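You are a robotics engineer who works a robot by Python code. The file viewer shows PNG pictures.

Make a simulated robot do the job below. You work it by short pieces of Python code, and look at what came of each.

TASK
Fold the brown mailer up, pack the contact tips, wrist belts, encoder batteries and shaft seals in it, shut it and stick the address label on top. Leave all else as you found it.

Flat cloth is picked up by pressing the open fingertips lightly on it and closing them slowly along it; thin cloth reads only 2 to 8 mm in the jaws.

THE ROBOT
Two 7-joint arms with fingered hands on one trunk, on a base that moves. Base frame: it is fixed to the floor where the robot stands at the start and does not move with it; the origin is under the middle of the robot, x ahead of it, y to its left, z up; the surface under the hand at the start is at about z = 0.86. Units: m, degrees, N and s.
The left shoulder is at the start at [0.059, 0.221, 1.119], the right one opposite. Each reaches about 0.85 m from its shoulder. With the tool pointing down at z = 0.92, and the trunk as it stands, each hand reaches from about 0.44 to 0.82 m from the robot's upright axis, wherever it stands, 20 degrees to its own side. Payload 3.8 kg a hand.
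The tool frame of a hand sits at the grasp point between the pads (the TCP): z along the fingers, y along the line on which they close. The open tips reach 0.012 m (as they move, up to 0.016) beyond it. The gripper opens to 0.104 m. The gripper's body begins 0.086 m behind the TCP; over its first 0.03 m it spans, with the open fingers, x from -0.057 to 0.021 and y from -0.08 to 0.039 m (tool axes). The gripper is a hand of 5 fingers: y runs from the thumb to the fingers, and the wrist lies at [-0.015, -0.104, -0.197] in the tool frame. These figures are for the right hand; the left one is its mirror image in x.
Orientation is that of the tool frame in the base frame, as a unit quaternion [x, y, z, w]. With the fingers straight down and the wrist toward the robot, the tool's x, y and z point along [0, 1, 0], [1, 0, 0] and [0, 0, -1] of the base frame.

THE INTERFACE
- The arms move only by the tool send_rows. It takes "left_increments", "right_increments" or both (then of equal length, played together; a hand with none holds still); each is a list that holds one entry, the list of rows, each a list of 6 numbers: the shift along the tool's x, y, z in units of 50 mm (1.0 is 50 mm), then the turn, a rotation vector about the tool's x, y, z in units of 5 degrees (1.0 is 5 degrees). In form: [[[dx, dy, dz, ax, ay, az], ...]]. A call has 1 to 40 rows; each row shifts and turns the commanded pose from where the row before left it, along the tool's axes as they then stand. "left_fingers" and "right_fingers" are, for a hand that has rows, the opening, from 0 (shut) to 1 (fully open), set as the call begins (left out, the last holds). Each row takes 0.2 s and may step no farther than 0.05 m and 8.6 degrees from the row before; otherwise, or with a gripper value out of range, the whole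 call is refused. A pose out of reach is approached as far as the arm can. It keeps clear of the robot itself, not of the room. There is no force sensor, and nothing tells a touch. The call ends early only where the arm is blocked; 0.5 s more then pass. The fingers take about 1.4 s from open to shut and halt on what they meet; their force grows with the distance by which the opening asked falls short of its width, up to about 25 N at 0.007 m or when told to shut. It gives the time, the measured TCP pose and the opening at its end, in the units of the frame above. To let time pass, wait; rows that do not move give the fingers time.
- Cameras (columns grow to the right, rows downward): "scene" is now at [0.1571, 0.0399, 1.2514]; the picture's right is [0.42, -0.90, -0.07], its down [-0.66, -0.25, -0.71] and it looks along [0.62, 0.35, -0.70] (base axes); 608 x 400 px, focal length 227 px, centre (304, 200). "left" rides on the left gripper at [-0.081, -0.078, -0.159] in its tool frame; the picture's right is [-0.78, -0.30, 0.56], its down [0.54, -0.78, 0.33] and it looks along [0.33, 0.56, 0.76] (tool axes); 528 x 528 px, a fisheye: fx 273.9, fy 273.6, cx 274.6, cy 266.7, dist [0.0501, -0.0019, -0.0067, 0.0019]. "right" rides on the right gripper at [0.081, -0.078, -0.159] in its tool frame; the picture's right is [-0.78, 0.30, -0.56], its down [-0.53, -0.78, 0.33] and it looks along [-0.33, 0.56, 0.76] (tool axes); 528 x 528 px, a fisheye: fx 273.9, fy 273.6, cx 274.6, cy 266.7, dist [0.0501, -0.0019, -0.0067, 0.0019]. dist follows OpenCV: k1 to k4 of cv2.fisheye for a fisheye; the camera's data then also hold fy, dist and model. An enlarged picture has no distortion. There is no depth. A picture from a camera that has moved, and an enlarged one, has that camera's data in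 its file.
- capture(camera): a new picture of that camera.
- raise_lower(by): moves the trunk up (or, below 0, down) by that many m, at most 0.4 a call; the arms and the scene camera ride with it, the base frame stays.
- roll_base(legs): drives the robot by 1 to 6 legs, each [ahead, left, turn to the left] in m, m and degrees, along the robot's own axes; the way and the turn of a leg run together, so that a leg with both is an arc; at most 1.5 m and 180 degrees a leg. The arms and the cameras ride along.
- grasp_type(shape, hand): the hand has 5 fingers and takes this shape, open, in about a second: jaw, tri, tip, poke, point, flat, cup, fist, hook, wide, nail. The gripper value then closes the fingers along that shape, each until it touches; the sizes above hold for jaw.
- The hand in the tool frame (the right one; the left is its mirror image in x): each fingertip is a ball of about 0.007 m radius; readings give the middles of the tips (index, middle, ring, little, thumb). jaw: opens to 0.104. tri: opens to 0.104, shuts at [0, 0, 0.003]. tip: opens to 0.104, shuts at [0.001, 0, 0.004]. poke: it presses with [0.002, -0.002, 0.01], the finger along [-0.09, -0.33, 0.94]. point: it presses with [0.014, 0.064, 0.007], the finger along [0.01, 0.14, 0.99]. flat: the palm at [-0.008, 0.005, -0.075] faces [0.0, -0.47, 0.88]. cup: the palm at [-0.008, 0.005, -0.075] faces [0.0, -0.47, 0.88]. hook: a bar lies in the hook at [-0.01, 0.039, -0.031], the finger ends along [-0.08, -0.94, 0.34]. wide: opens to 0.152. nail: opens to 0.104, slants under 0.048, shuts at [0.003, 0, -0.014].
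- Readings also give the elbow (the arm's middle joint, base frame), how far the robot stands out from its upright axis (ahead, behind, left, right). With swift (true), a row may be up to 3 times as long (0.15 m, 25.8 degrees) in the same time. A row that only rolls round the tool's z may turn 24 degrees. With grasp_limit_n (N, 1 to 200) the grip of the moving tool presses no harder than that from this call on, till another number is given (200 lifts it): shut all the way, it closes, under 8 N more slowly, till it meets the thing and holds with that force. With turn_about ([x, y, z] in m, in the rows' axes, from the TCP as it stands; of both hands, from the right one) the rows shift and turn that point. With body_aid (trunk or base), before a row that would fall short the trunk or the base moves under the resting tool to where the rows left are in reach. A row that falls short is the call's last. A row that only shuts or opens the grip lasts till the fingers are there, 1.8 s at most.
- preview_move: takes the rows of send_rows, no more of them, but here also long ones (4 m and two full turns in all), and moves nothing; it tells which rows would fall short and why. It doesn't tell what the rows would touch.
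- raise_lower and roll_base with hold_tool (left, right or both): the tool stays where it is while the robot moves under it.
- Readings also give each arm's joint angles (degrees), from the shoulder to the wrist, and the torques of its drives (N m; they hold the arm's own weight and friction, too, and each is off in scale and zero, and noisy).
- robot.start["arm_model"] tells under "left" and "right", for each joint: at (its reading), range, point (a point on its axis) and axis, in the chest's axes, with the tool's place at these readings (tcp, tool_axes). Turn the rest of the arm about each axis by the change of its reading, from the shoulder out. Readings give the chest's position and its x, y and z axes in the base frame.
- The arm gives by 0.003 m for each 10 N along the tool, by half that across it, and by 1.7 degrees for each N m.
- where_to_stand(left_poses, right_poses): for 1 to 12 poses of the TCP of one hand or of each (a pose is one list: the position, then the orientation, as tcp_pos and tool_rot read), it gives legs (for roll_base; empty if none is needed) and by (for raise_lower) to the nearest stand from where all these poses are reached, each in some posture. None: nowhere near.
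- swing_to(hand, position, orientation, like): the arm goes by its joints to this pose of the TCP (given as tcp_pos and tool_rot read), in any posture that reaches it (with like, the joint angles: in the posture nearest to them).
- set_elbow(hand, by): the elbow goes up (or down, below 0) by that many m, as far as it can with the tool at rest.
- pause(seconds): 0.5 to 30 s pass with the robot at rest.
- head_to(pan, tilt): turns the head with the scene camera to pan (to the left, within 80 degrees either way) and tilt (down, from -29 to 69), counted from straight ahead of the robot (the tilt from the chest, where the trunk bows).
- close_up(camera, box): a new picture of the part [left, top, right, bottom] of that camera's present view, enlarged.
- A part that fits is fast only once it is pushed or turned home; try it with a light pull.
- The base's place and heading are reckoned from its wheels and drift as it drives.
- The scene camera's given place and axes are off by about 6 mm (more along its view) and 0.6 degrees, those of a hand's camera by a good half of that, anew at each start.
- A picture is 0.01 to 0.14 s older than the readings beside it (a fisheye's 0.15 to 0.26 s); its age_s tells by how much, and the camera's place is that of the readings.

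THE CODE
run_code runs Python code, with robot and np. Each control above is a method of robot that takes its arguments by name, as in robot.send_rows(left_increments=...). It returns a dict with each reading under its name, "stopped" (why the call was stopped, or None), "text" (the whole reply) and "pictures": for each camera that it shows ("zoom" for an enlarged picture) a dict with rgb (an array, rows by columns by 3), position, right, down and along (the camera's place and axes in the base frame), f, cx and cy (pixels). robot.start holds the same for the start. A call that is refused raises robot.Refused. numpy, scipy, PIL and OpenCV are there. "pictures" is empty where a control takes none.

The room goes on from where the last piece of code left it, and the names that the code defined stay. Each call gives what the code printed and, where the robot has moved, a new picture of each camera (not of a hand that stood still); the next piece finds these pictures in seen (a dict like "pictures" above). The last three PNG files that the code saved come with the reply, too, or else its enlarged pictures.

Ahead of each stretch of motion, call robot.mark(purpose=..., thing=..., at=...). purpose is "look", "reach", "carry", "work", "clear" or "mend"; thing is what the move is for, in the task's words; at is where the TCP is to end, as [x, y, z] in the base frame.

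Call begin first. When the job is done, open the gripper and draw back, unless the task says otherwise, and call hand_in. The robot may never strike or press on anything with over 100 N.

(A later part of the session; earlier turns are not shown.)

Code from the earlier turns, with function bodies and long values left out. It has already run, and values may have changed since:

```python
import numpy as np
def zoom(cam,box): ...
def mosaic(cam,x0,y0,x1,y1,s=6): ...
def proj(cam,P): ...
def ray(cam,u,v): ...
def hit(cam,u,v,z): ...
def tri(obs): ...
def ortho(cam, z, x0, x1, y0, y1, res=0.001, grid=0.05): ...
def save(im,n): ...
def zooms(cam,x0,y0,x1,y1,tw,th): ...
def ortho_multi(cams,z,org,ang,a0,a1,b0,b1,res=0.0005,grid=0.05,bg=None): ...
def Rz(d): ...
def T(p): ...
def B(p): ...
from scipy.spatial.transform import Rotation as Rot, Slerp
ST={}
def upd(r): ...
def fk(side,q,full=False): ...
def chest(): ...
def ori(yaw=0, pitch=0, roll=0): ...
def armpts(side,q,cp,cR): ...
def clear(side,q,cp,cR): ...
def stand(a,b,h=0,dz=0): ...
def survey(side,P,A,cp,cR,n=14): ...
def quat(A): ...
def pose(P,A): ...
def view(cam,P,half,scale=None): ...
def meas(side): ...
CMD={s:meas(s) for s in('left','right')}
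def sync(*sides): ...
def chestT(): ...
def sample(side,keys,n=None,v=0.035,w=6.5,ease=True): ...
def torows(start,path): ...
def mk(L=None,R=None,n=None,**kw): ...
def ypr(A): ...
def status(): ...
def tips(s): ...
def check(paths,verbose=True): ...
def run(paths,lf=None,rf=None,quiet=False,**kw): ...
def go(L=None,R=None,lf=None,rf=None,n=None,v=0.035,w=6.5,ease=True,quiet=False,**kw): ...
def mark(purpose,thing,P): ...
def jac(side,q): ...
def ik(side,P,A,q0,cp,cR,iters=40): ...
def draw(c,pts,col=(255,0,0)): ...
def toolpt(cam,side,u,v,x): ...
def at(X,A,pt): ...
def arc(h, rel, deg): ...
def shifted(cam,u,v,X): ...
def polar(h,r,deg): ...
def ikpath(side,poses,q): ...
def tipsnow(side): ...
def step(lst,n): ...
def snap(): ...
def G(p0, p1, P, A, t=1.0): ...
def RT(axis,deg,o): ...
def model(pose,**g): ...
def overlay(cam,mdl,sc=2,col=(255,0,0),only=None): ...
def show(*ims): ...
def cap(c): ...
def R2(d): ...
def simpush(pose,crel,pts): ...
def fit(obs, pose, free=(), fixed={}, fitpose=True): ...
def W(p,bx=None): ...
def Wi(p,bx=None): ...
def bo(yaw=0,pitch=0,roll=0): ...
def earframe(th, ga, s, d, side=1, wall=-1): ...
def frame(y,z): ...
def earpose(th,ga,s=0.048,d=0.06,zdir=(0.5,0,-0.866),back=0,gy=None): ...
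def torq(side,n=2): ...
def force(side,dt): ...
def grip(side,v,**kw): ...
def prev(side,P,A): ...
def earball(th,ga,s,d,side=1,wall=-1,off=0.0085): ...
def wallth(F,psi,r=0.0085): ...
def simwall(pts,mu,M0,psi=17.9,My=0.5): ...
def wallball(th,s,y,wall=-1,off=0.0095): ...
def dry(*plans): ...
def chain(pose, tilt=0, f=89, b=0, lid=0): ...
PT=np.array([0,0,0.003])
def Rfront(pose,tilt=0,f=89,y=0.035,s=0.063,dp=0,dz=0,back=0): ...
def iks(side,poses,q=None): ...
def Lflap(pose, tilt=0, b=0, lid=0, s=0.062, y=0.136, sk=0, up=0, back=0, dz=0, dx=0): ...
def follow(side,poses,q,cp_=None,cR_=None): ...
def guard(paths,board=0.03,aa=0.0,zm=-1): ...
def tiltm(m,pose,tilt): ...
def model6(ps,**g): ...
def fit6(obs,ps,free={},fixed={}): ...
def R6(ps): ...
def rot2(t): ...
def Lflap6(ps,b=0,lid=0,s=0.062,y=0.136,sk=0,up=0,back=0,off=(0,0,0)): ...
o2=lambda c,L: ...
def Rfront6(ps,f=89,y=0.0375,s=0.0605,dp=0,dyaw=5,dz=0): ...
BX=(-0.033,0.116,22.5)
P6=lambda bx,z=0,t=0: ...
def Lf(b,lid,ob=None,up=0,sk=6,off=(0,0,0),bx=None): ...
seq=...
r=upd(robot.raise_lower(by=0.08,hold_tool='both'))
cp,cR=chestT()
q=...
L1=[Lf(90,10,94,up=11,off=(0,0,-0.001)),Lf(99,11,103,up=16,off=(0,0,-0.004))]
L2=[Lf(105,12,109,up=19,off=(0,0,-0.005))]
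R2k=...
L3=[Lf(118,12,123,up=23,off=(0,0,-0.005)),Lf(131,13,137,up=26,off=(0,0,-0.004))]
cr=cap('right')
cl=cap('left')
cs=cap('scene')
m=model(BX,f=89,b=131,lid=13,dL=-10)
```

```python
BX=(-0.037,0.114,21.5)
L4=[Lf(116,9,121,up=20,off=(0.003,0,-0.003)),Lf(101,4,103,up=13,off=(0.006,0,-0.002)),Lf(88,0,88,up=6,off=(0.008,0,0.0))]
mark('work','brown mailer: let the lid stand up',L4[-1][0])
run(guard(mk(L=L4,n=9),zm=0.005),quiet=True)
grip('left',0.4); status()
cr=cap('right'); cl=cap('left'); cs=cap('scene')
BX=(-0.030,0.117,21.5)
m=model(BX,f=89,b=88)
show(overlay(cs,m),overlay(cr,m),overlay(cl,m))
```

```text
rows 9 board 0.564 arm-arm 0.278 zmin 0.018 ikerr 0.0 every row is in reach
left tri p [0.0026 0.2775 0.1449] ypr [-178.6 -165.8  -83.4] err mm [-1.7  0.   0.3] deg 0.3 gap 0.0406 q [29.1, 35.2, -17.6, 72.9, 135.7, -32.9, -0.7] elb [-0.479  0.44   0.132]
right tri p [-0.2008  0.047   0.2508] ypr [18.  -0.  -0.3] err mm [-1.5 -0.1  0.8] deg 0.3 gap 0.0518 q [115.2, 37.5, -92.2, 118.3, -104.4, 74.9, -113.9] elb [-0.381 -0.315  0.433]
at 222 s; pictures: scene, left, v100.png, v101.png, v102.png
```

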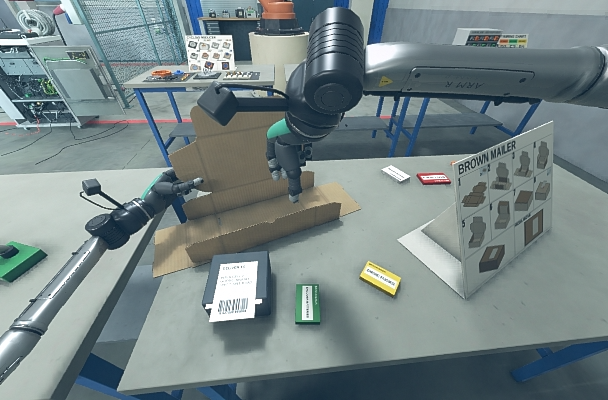

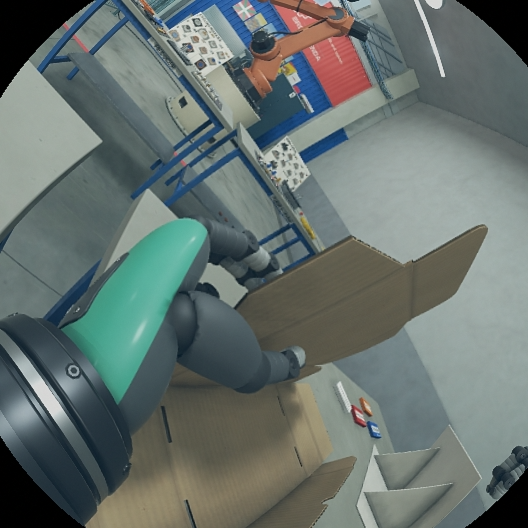

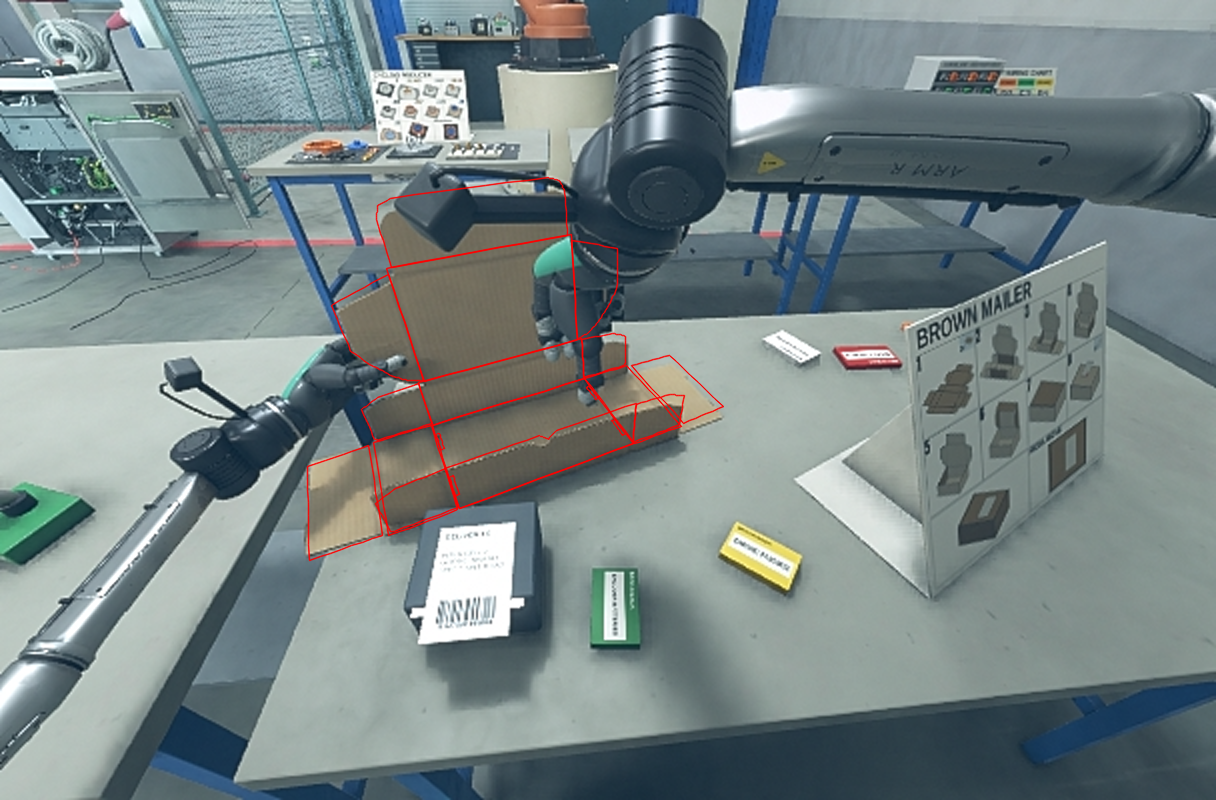

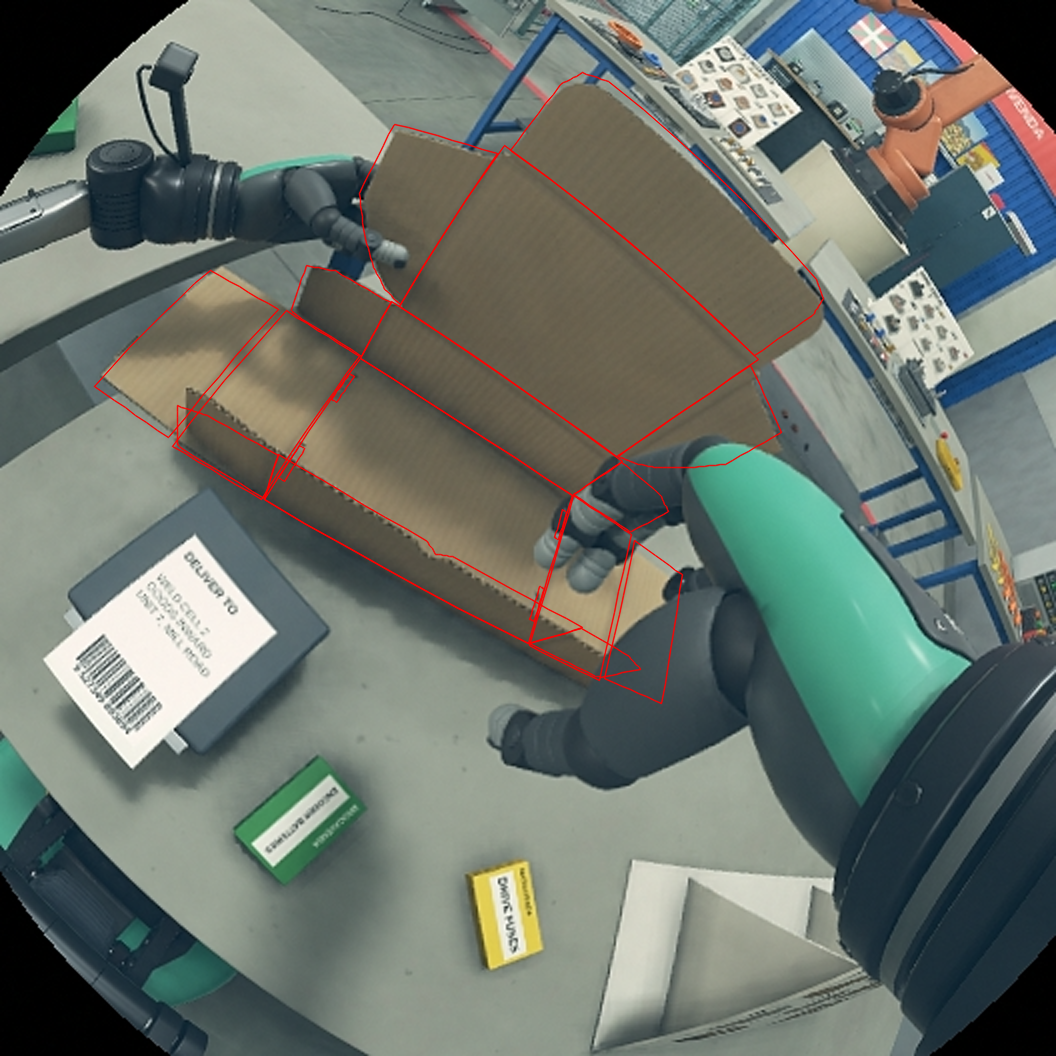

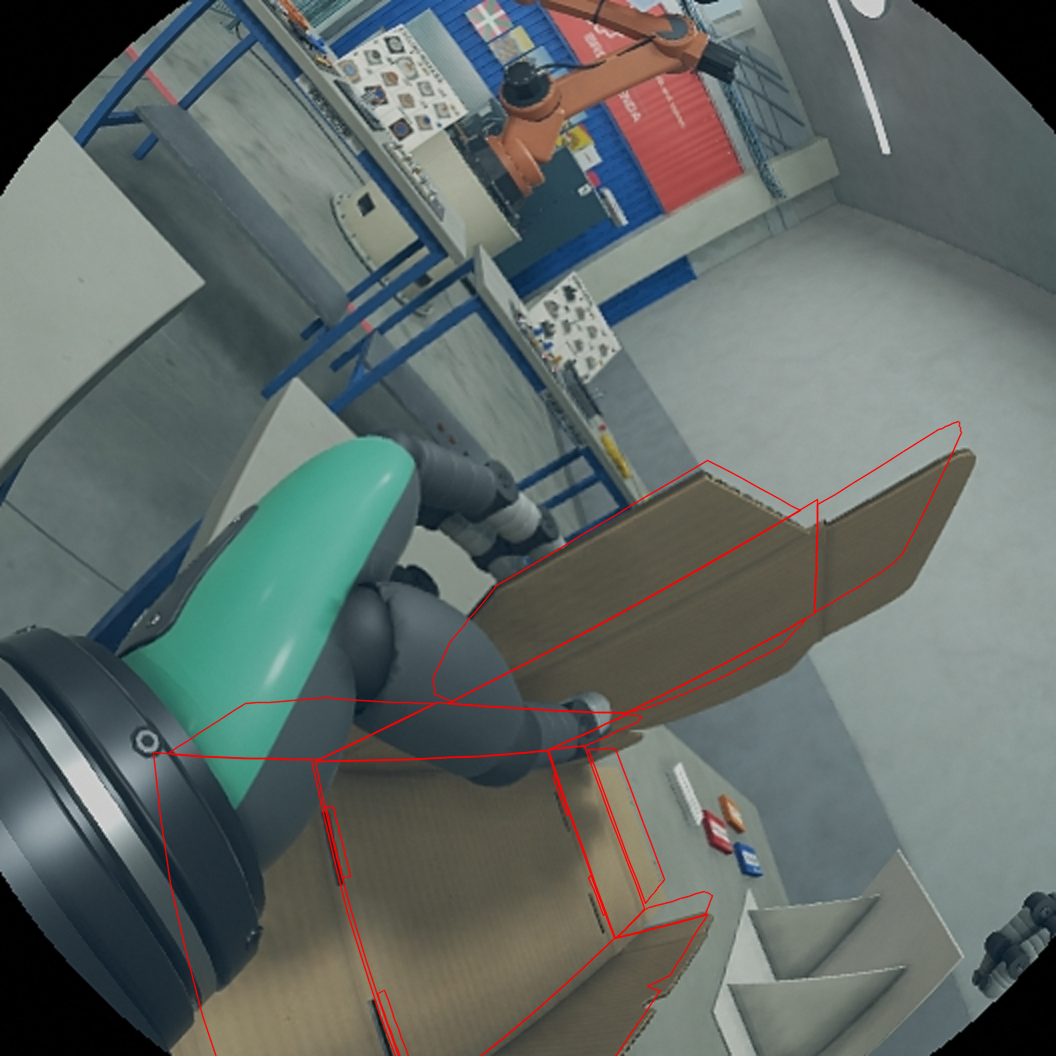

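```python
obs=o2(cr,[('iL',1,101,378),('iL',2,217,267),('efL',3,187,389),('ebL',3,311,267),('lid',1,404,304),('lid',2,502,152),('dL',5,394,132),('lid',3,753,365),('lid',0,618,462),('base',2,362,356),('base',1,266,497)])+o2(cl,[('dL',5,705,473),('lid',2,825,524),('efR',3,708,914),('base',0,612,945)])
ps,g=fit(obs,BX,{'f':89,'b':89,'lid':1,'efL':4,'dL':0})
m=model(ps,**g)
z=zoom('right',[30,110,330,370]); z2=zoom('scene',[140,90,380,290])
show(overlay(z,m),overlay(z2,m))
```

```text
pose [-0.0301  0.1176 20.0925] {'f': 73.9, 'b': 88.5, 'lid': 2.5, 'efL': 17.2, 'dL': -0.0} res mm [2.5 0.9 1.9 2.6 2.1 1.6 3.6 6.8 1.5 1.7 2.6 2.3 2.9 1.6 3.1]
at 222 s; pictures: v103.png, v104.png
```

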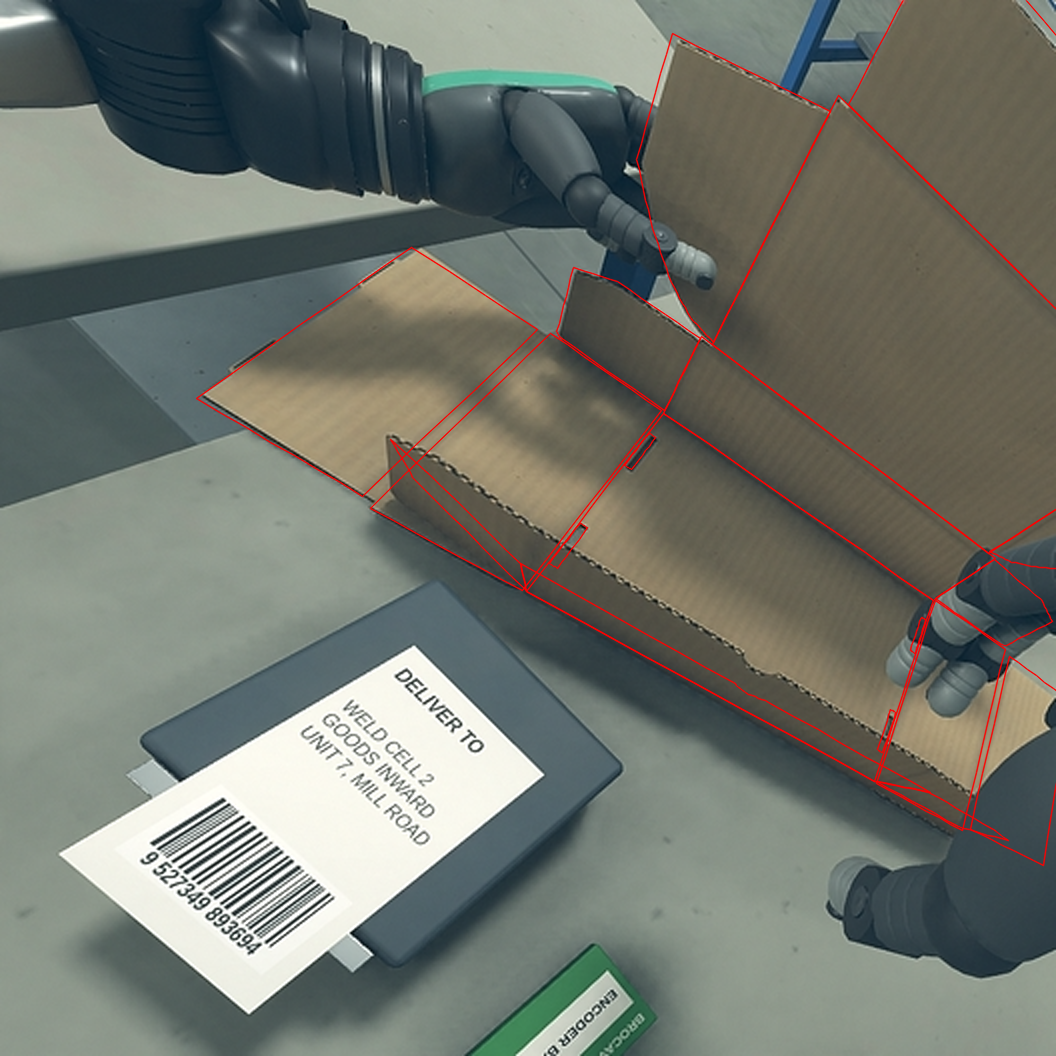

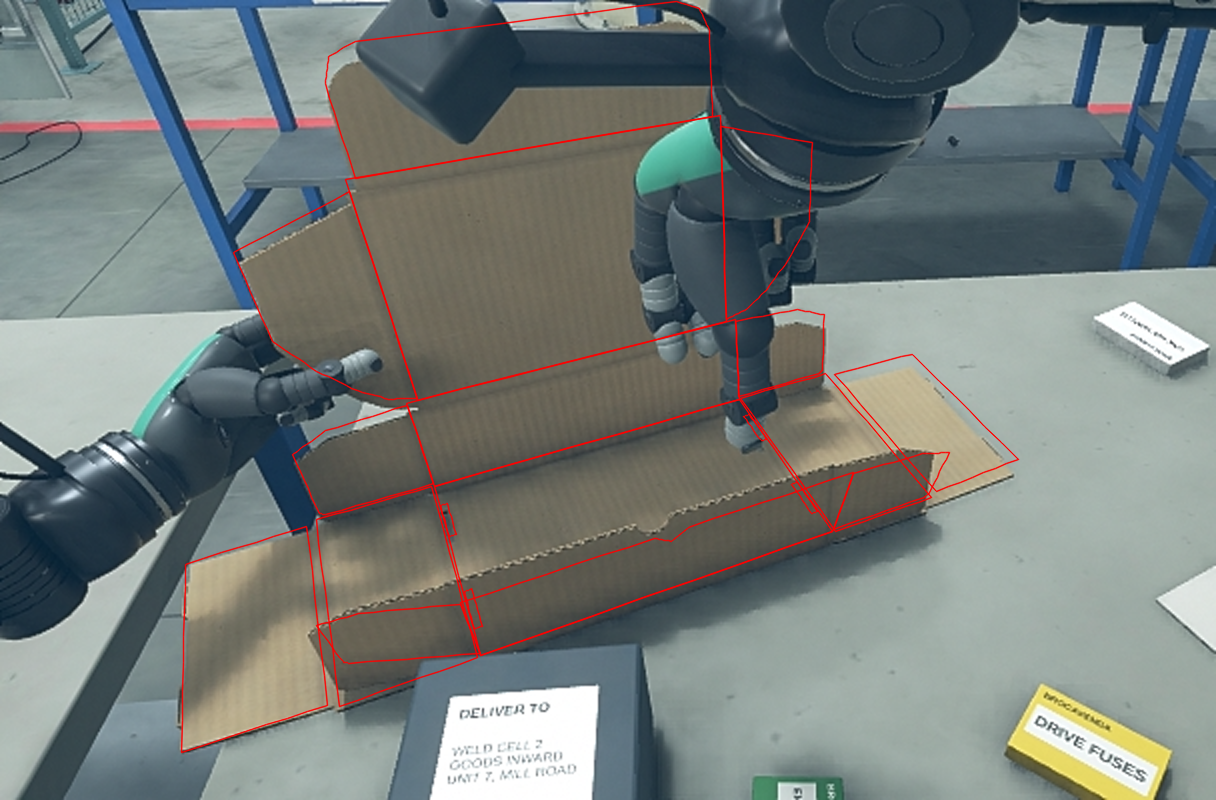

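```python
BX=(-0.0301,0.1176,20.1)
def shut_tips(side):
    sg=1 if side=='right' else -1
    return np.array([[0.009*sg,0.005,0.004],[-0.008*sg,0.005,0.004],[0,-0.008,0.003]])
def earpush(ga,hd,side=1,wall=1,d=0.062,s=0.034,pitch=35,gap=0.0,th=89):
    X,n,es,ed=earframe(th,ga,s,d,side,wall); A=bo(hd*side,pitch,0); n=Rz(BX[2])@n
    tp=shut_tips('left' if side>0 else 'right')@A.T
    return (W(X)-n*((tp@n).max()+0.0085+gap)-A@PT+n*(A@PT@n),A)
Lb=[earpush(0,-92,d=0.064,gap=0.006),earpush(25,-91,d=0.062),earpush(55,-88,d=0.06),earpush(90,-78,d=0.06),earpush(128,-62,d=0.06)]
P,A=CMD['left']
st=Lb[0]; Lk=[(P-0.08*A[:,2],A),(W([0.105,0.245,0.095]),G0:=Slerp([0,1],Rot.from_matrix([A,st[1]]))(0.7).as_matrix()),(st[0]+Rz(BX[2])@[0.003,0.02,0.012],st[1]),st]
ARh=bo(22,0,0); PRh=W([-0.003,0.0,0.008])
Rk=[(W([-0.05,0.0,0.16]),bo(12,0,0)),(W([-0.005,0.0,0.07]),ARh),(PRh+[0,0,0.015],ARh),(PRh,ARh)]
Lfr=[earpush(0,-70,wall=-1,d=0.064,gap=0.006),earpush(25,-75,wall=-1,d=0.06),earpush(55,-84,wall=-1,d=0.057),earpush(90,-95,wall=-1,d=0.055),earpush(128,-108,wall=-1,d=0.056)]
trans=[earpush(95,-72,d=0.062),(W([-0.01,0.19,0.06]),bo(-74,35,0)),(W([-0.06,0.235,0.06]),bo(-72,35,0)),(W([-0.105,0.222,0.042]),bo(-70,35,0))]
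for P,A in Lb+Lfr: print(np.round(Wi(P),3))
_=dry((Lk,Rk,20),(Lb,None,10),(trans+Lfr[:1],None,12),(Lfr[1:],None,10))
```

```text
[0.111 0.192 0.039]
[0.078 0.192 0.04 ]
[0.047 0.178 0.04 ]
[0.025 0.144 0.04 ]
[0.028 0.103 0.04 ]
[-0.111  0.192  0.039]
[-0.078  0.19   0.04 ]
[-0.049  0.175  0.04 ]
[-0.03   0.143  0.04 ]
[-0.03   0.107  0.04 ]
left rows 52 board,zmin,err,aerr [ 0.521 -0.023  0.104 36.237] q end [  73.   14.  -66.    3.  141.  -99. -111.]
right rows 52 board,zmin,err,aerr [0.107 0.043 0.    0.026] q end [  90.   10. -109.   61.  -92.   34. -167.]
arm-arm 0.077
at 222 s; pictures: none, as the robot has not moved
```

```python
cp,cR=chestT()
def trace(side,keys,q=None,start=None):
    q=np.array(ST[side+'_joint angles']) if q is None else q; last=start or CMD[side]
    for k in keys:
        w,zm,qs=follow(side,[last,k],q,*chestT()); q=np.array(qs[-1],float); last=k
        o,rd,pts=armpts(side,q,*chestT()); print(np.round(Wi(k[0]),3),'err',w,'zmin',zm,qs[-1],'elb',np.round(pts[3],2),'j5',np.round(pts[5],2),'brd',round(clear(side,q,*chestT())[0],3))
    return q
q=trace('left',Lk+Lb[1:]+trans+Lfr)
print(robot.preview_move(left_increments=[torows(CMD['left'],mk(L=Lk+Lb[1:],n=30)['left'])])['text'][:400])
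```

```text
[0.093 0.218 0.136] err 0.0001 zmin 0.052 [27, 39, -11, 67, 140, -43, -4] elb [-0.49  0.46  0.14] j5 [-0.17  0.51  0.11] brd 0.657
[0.105 0.245 0.095] err 0.0212 zmin 0.05 [65, 33, -22, 16, 120, -88, -75] elb [-0.37  0.43  0.24] j5 [-0.1   0.58  0.15] brd 0.65
[0.114 0.212 0.051] err 0.0256 zmin 0.073 [68, 29, -27, 16, 109, -86, -102] elb [-0.36  0.41  0.25] j5 [-0.07  0.54  0.17] brd 0.632
[0.111 0.192 0.039] err 0.0245 zmin 0.061 [67, 26, -25, 16, 107, -84, -102] elb [-0.36  0.4   0.24] j5 [-0.06  0.51  0.15] brd 0.618
[0.078 0.192 0.04 ] err 0.024 zmin 0.054 [60, 29, -22, 26, 107, -85, -98] elb [-0.38  0.41  0.22] j5 [-0.07  0.52  0.14] brd 0.636
[0.047 0.178 0.04 ] err 0.0 zmin 0.054 [43, 34, -18, 55, 109, -74, -85] elb [-0.43  0.44  0.17] j5 [-0.11  0.49  0.14] brd 0.603
[0.025 0.144 0.04 ] err 0.0 zmin 0.055 [30, 37, -17, 76, 105, -56, -72] elb [-0.48  0.45  0.14] j5 [-0.15  0.44  0.14] brd 0.566
[0.028 0.103 0.04 ] err 0.0001 zmin 0.055 [26, 38, -23, 89, 86, -33, -47] elb [-0.49  0.45  0.13] j5 [-0.18  0.37  0.14] brd 0.515
[0.022 0.139 0.041] err 0.0 zmin 0.055 [26, 39, -18, 83, 102, -47, -65] elb [-0.5   0.46  0.14] j5 [-0.17  0.42  0.14] brd 0.556
[-0.01  0.19  0.06] err 0.0 zmin 0.055 [16, 47, -10, 92, 109, -50, -66] elb [-0.54  0.49  0.15] j5 [-0.21  0.46  0.16] brd 0.583
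[-0.06   0.235  0.06 ] err 0.0 zmin 0.075 [-5, 52, 4, 105, 114, -46, -68] elb [-0.61  0.52  0.16] j5 [-0.28  0.48  0.16] brd 0.601
[-0.105  0.222  0.042] err 0.0 zmin 0.057 [-17, 51, 8, 114, 111, -39, -67] elb [-0.64  0.51  0.17] j5 [-0.32  0.45  0.14] brd 0.584
[-0.111  0.192  0.039] err 0.0 zmin 0.054 [-13, 52, 1, 116, 106, -34, -62] elb [-0.63  0.51  0.16] j5 [-0.32  0.42  0.14] brd 0.551
[-0.078  0.19   0.04 ] err 0.0 zmin 0.054 [0, 50, -4, 105, 110, -44, -68] elb [-0.59  0.51  0.15] j5 [-0.27  0.44  0.14] brd 0.565
[-0.049  0.175  0.04 ] err 0.0001 zmin 0.054 [16, 46, -12, 91, 113, -57, -74] elb [-0.54  0.49  0.15] j5 [-0.21  0.45  0.14] brd 0.565
[-0.03   0.143  0.04 ] err 0.0 zmin 0.055 [32, 39, -21, 75, 113, -70, -80] elb [-0.47  0.46  0.15] j5 [-0.15  0.44  0.14] brd 0.544
[-0.03   0.107  0.04 ] err 0.0 zmin 0.055 [46, 30, -28, 58, 112, -83, -88] elb [-0.42  0.42  0.17] j5 [-0.09  0.4   0.14] brd 0.508
left hand would fall short: row 13, 14, 15, 16, 17, 18, 19, 20 (row 13: the arm is stretched; short by 0.004 m and 5.0 degrees; another posture of the arm reaches the last pose; with body_aid the robot looks for a place from which the rows are in reach)
left fingertips at the last pose, as now bent (base frame): [[0.558, 0.378, 0.915], [0.564, 0.395, 0.915], [0.51, 0.431, 0.943], [0.509, 0.443, 0.
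at 222 s; pictures: scene
```

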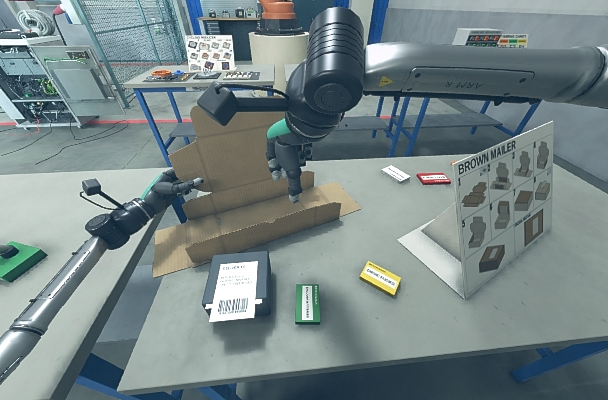

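```python
Lb=[earpush(0,-76,d=0.065,gap=0.008),earpush(25,-79,d=0.063),earpush(55,-81,d=0.061),earpush(90,-76,d=0.06),earpush(129,-62,d=0.06)]
P,A=CMD['left']; st=Lb[0]
Lk=[(P-0.078*A[:,2],A),(W([0.10,0.238,0.09]),Slerp([0,1],Rot.from_matrix([A,st[1]]))(0.7).as_matrix()),(st[0]+Rz(BX[2])@[0.001,0.016,0.010],st[1]),st]
q=trace('left',Lk+Lb[1:])
mark('reach','brown mailer: back-left ear, and hold the floor',st[0])
pa=mk(L=Lk,R=Rk,n=17); guard(pa)
run({s:v[:5] for s,v in pa.items()},rf=0.7,quiet=True)
run({s:v[5:] for s,v in pa.items()},lf=0.0)
print(np.round([Wi(x) for x in tips('left')],3)); print(np.round([Wi(x) for x in tips('right')],3))
m=model(BX,f=89,b=88.5,lid=2.5,efL=4)
show(overlay(cap('right'),m),overlay(cap('left'),m))
```

```text
[0.093 0.216 0.136] err 0.0001 zmin 0.053 [27, 39, -11, 67, 140, -43, -4] elb [-0.49  0.46  0.14] j5 [-0.17  0.51  0.11] brd 0.657
[0.1   0.238 0.09 ] err 0.0001 zmin 0.053 [48, 38, -17, 42, 122, -71, -63] elb [-0.42  0.45  0.19] j5 [-0.12  0.57  0.14] brd 0.657
[0.112 0.209 0.049] err 0.0 zmin 0.064 [51, 35, -22, 43, 112, -67, -86] elb [-0.41  0.44  0.19] j5 [-0.09  0.52  0.15] brd 0.655
[0.111 0.193 0.039] err 0.0001 zmin 0.054 [51, 33, -23, 42, 112, -66, -87] elb [-0.41  0.43  0.19] j5 [-0.09  0.51  0.14] brd 0.642
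[0.077 0.193 0.04 ] err 0.0 zmin 0.054 [43, 38, -22, 55, 113, -65, -84] elb [-0.44  0.45  0.17] j5 [-0.11  0.51  0.14] brd 0.633
[0.047 0.179 0.04 ] err 0.0 zmin 0.054 [37, 40, -21, 65, 114, -63, -80] elb [-0.46  0.46  0.16] j5 [-0.13  0.49  0.14] brd 0.607
[0.025 0.144 0.04 ] err 0.0 zmin 0.055 [30, 41, -22, 78, 110, -50, -71] elb [-0.48  0.47  0.15] j5 [-0.16  0.44  0.14] brd 0.565
[0.028 0.102 0.04 ] err 0.0001 zmin 0.055 [29, 43, -30, 89, 92, -28, -46] elb [-0.49  0.47  0.15] j5 [-0.18  0.37  0.14] brd 0.515
rows 17 board 0.11 arm-arm 0.202 zmin 0.043 ikerr 0.0 every row is in reach
Traceback (most recent call last):
  File "code114", line 8, in <module>
    run({s:v[5:] for s,v in pa.items()},lf=0.0)
    ~~~^^^^^^^^^^^^^^^^^^^^^^^^^^^^^^^^^^^^^^^^
  File "code14", line 59, in run
    r=upd(robot.send_rows(**a,**kw))
          ~~~~~~~~~~~~~~~^^^^^^^^^^
Refused: row 4 steps farther than a row can; nothing moved
at 224 s; pictures: scene, right, left
```

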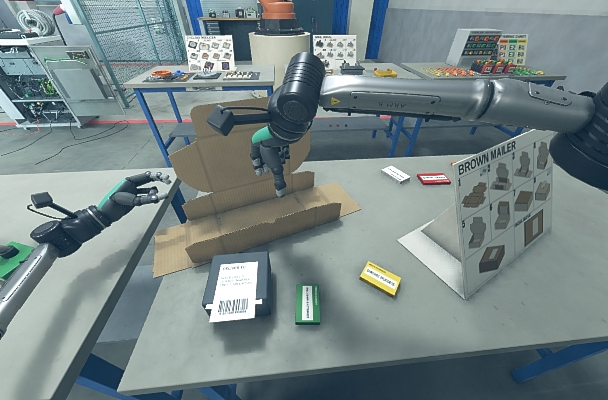

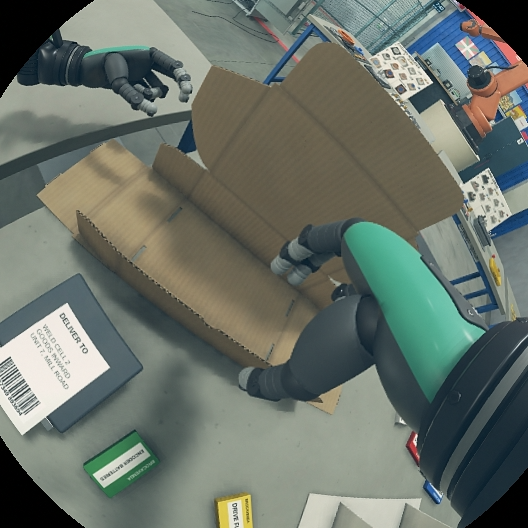

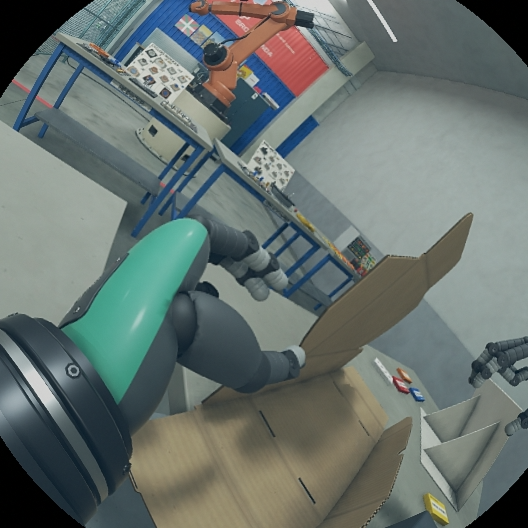

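```python
def maxstep(paths):
    m_=0
    for s,pp in paths.items():
        r_=np.array(torows(CMD[s],pp)); m_=max(m_,np.linalg.norm(r_[:,:3],axis=1).max()/0.98,np.linalg.norm(r_[:,3:],axis=1).max()*5/8.45)
    return m_
def plan(L=None,R=None,n=None,**kw):
    p=mk(L=L,R=R,n=n); n=len(next(iter(p.values())))
    while maxstep(p)>1: n+=1; p=mk(L=L,R=R,n=n)
    return guard(p,**kw)
run(plan(L=Lk[1:],R=Rk[1:],n=13),lf=0.0)
print(np.round([Wi(x) for x in tips('left')],3)); print(np.round([Wi(x) for x in tips('right')],3))
m=model(BX,f=89,b=88.5,lid=2.5,efL=4)
show(overlay(cap('right'),m),overlay(cap('left'),m))
```

```text
rows 13 board 0.107 arm-arm 0.202 zmin 0.043 ikerr 0.0 every row is in reach
left tri p [0.0048 0.3349 0.04  ] ypr [-55.7  35.1   0.3] err mm [-2.9 -1.7  1. ] deg 0.3 gap 0.0001 q [49.3, 33.5, -21.5, 44.1, 110.8, -65.5, -86.5] elb [-0.413  0.431  0.186]
right tri p [-0.0335  0.1187  0.0134] ypr [41.9  0.1 -0.4] err mm [-0.6  2.1  5.4] deg 0.5 gap 0.0705 q [84.6, 11.0, -98.5, 61.3, -102.7, 39.7, -166.2] elb [-0.327 -0.19   0.292]
[[0.101 0.186 0.039]
 [0.117 0.191 0.039]
 [0.121 0.239 0.09 ]
 [0.132 0.245 0.095]
 [0.107 0.192 0.038]]
[[ 0.034  0.026  0.009]
 [ 0.04   0.009  0.011]
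 [-0.    -0.023  0.07 ]
 [ 0.002 -0.034  0.076]
 [-0.045 -0.015  0.01 ]]
at 227 s; pictures: scene, right, left, v105.png, v106.png
```

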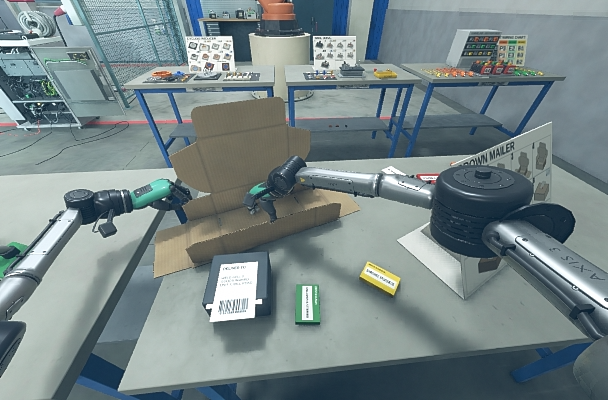

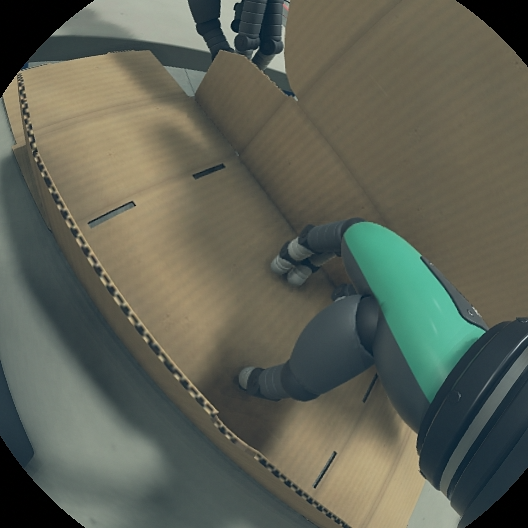

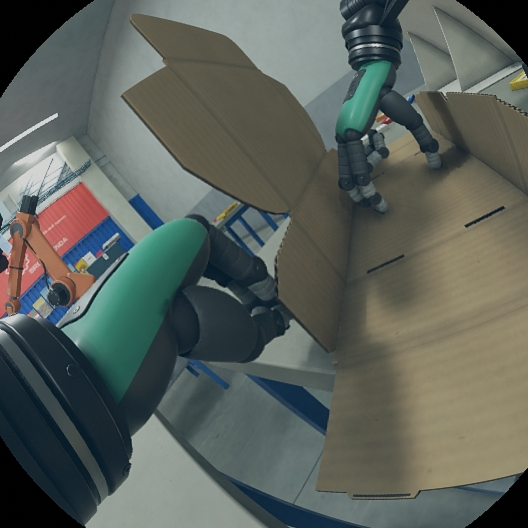

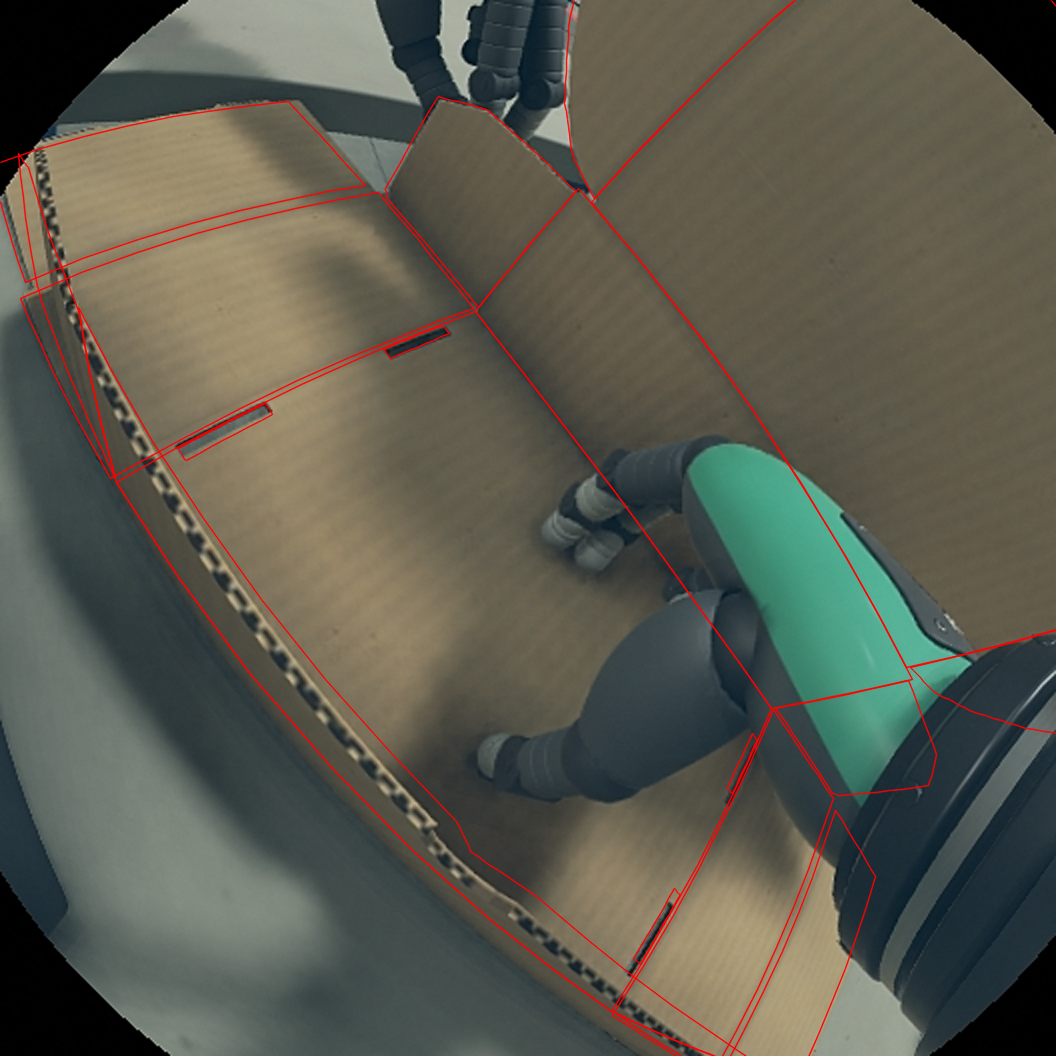

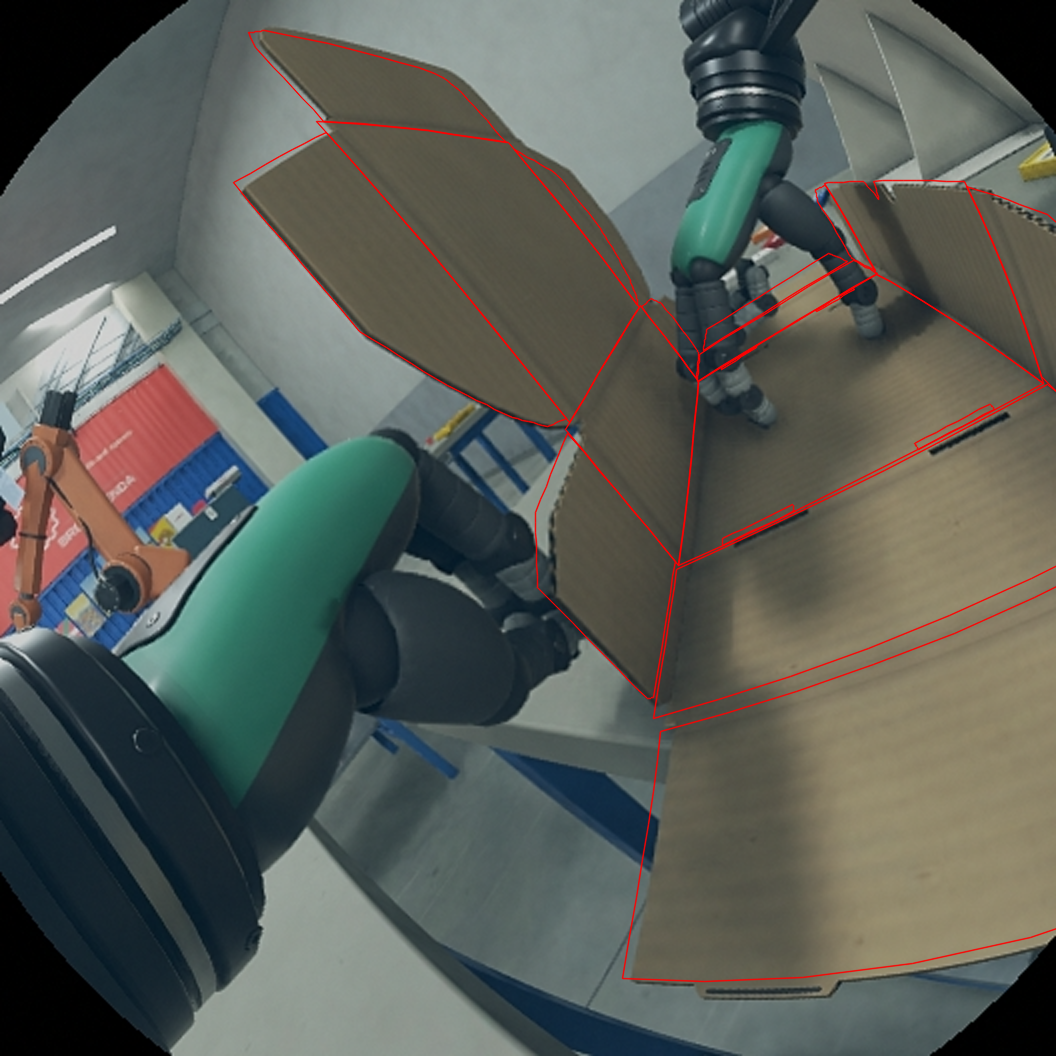

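```python
mark('work','brown mailer: fold the back-left ear in',Lb[-1][0])
run(plan(L=Lb[1:],n=10))
m=model(BX,f=89,b=88.5,lid=2.5,efL=4,ebL=129)
show(overlay(cap('right'),m),overlay(cap('left'),m))
```

```text
rows 10 board 0.512 arm-arm 0.085 zmin 0.054 ikerr 0.0 every row is in reach
left tri p [-0.0411  0.2208  0.0419] ypr [-41.9  34.9  -0.1] err mm [-2.2 -2.5  1.5] deg 0.2 gap 0.0001 q [28.8, 43.2, -30.5, 89.9, 91.4, -27.7, -45.8] elb [-0.49   0.469  0.155]
right tri p [-0.0336  0.1185  0.0139] ypr [41.8  0.6 -0.5] err mm [-0.7  1.9  5.9] deg 0.8 gap 0.0724 q [84.7, 11.3, -98.6, 61.7, -103.1, 39.4, -165.6] elb [-0.324 -0.191  0.289]
at 230 s; pictures: scene, left, v107.png, v108.png
```

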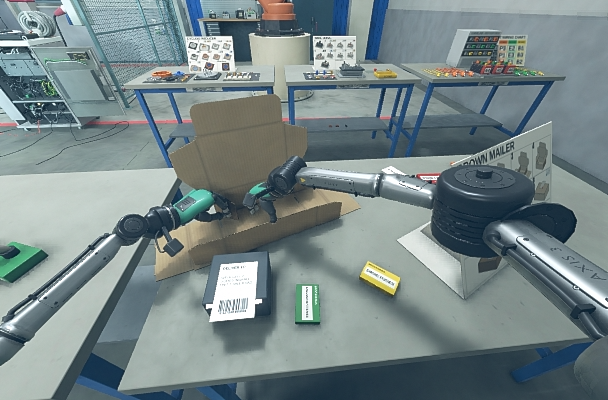

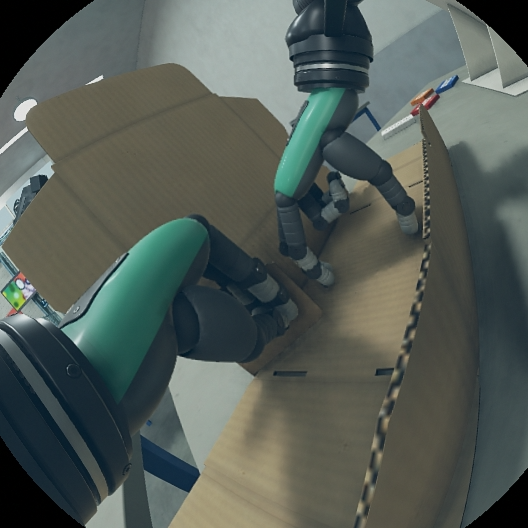

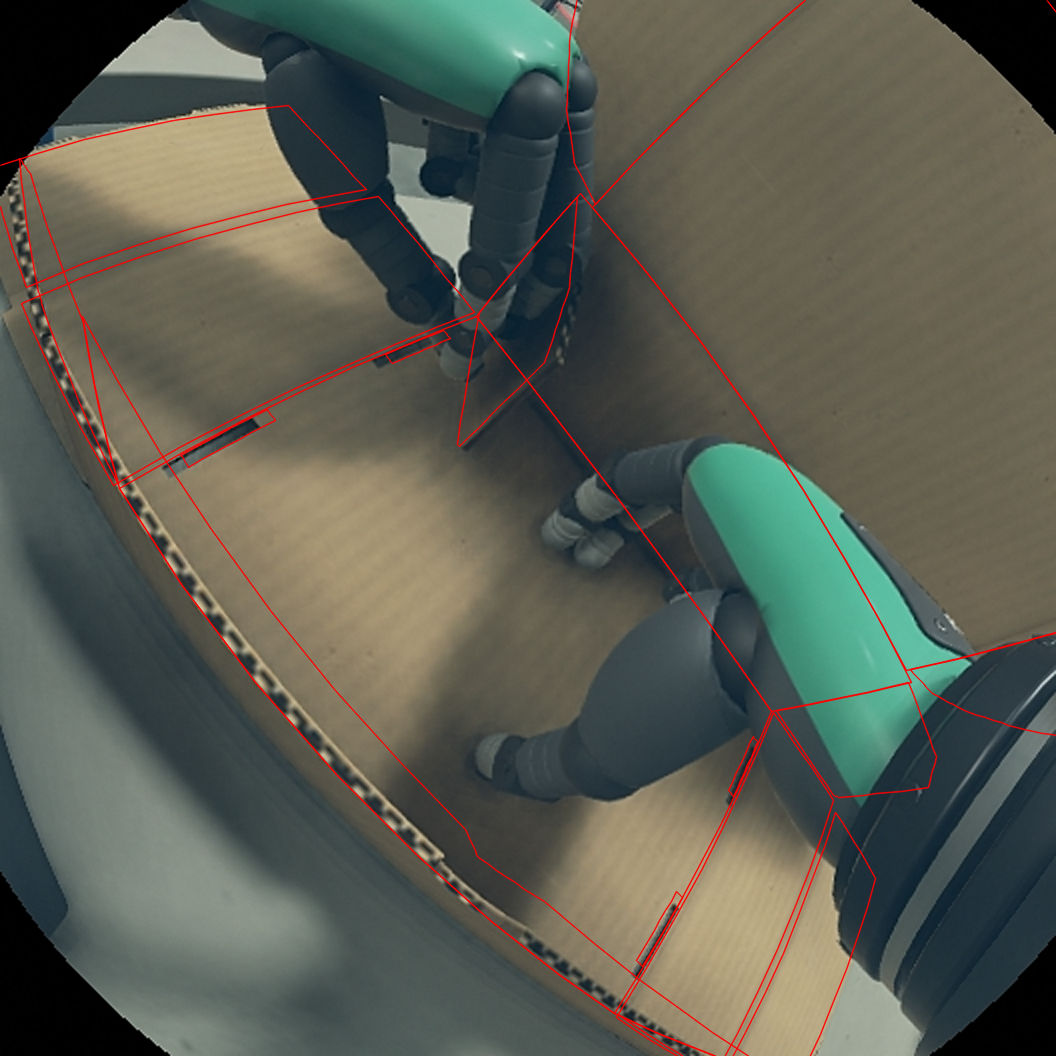

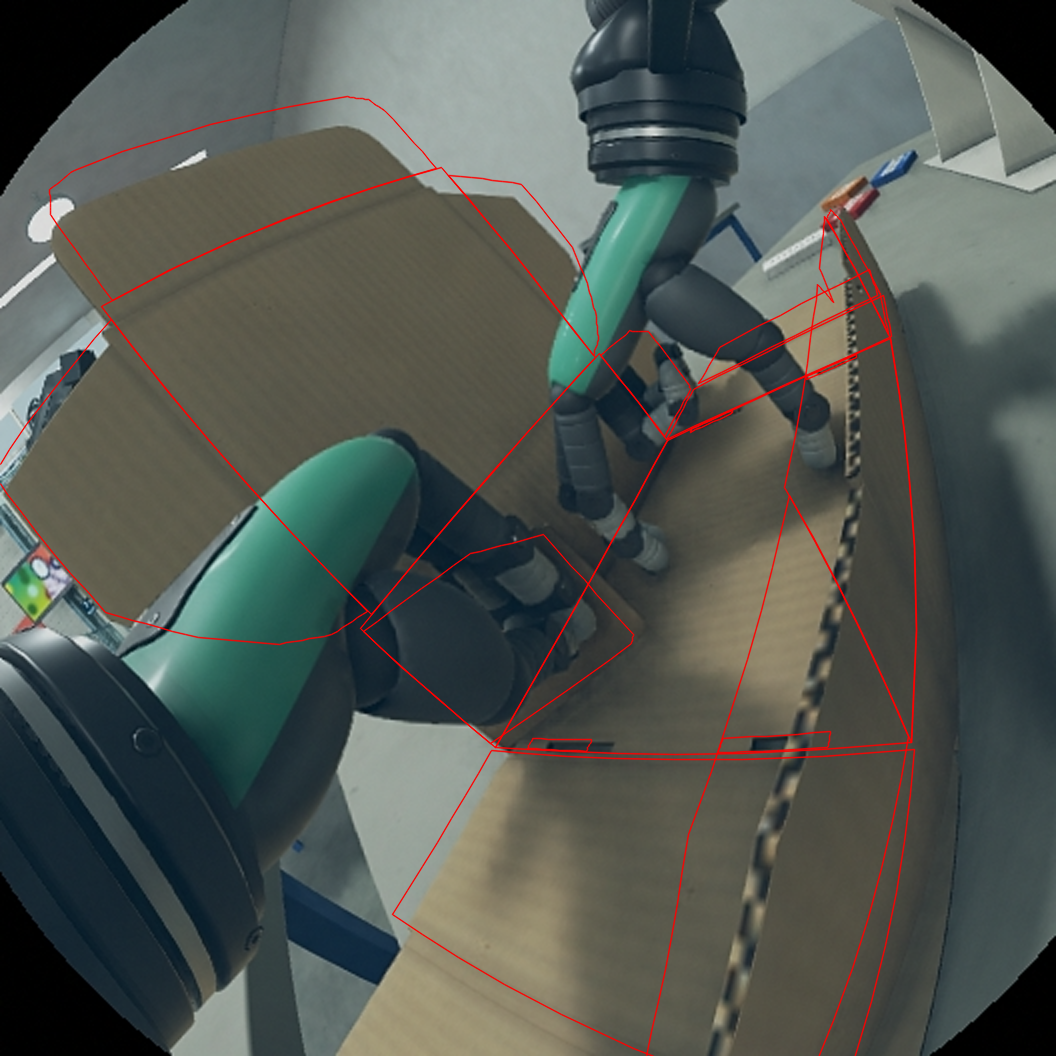

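```python
cr=cap('right')
obs=o2(cr,[('slotL0',0,170,476),('slotL0',1,259,428),('slotL1',0,378,367),('slotR0',0,636,974),('slotR0',1,674,906),('slotR1',0,727,802)])
ps,g=fit(obs,BX); BX=tuple(float(x) for x in ps)
Lfr=[earpush(0,-70,wall=-1,d=0.064,gap=0.008),earpush(25,-75,wall=-1,d=0.06),earpush(55,-84,wall=-1,d=0.057),earpush(90,-95,wall=-1,d=0.055),earpush(127,-108,wall=-1,d=0.056)]
trans=[earpush(97,-70,d=0.062),(W([-0.005,0.185,0.055]),bo(-74,35,0)),(W([-0.06,0.238,0.058]),bo(-72,35,0)),(W([-0.108,0.225,0.043]),bo(-70,35,0)),Lfr[0]]
print(np.round(Lfr[0][0],3))
mark('reach','brown mailer: front-left ear',Lfr[0][0])
run(plan(L=trans,n=13))
m=model(BX,f=89,b=88.5,lid=2.5,efL=4,ebL=90)
show(overlay(cap('right'),m),overlay(cap('left'),m))
```

```text
pose [-0.0358  0.1149 20.4373] {} res mm [1.5 1.  1.7 2.2 1.7 1.6]
[-0.209  0.255  0.039]
rows 13 board 0.53 arm-arm 0.099 zmin 0.054 ikerr 0.0 every row is in reach
left tri p [-0.2106  0.2522  0.0407] ypr [-49.7  34.9   0.1] err mm [-1.7 -2.7  1.7] deg 0.2 gap 0.0001 q [-15.3, 60.0, -2.7, 118.0, 114.7, -25.7, -66.6] elb [-0.626  0.535  0.196]
right tri p [-0.0335  0.1189  0.0139] ypr [41.8  0.1 -0.3] err mm [-0.6  2.3  5.9] deg 0.5 gap 0.0701 q [84.8, 10.9, -98.4, 61.1, -102.4, 40.1, -166.5] elb [-0.325 -0.19   0.292]
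at 234 s; pictures: scene, left, v109.png, v110.png
```

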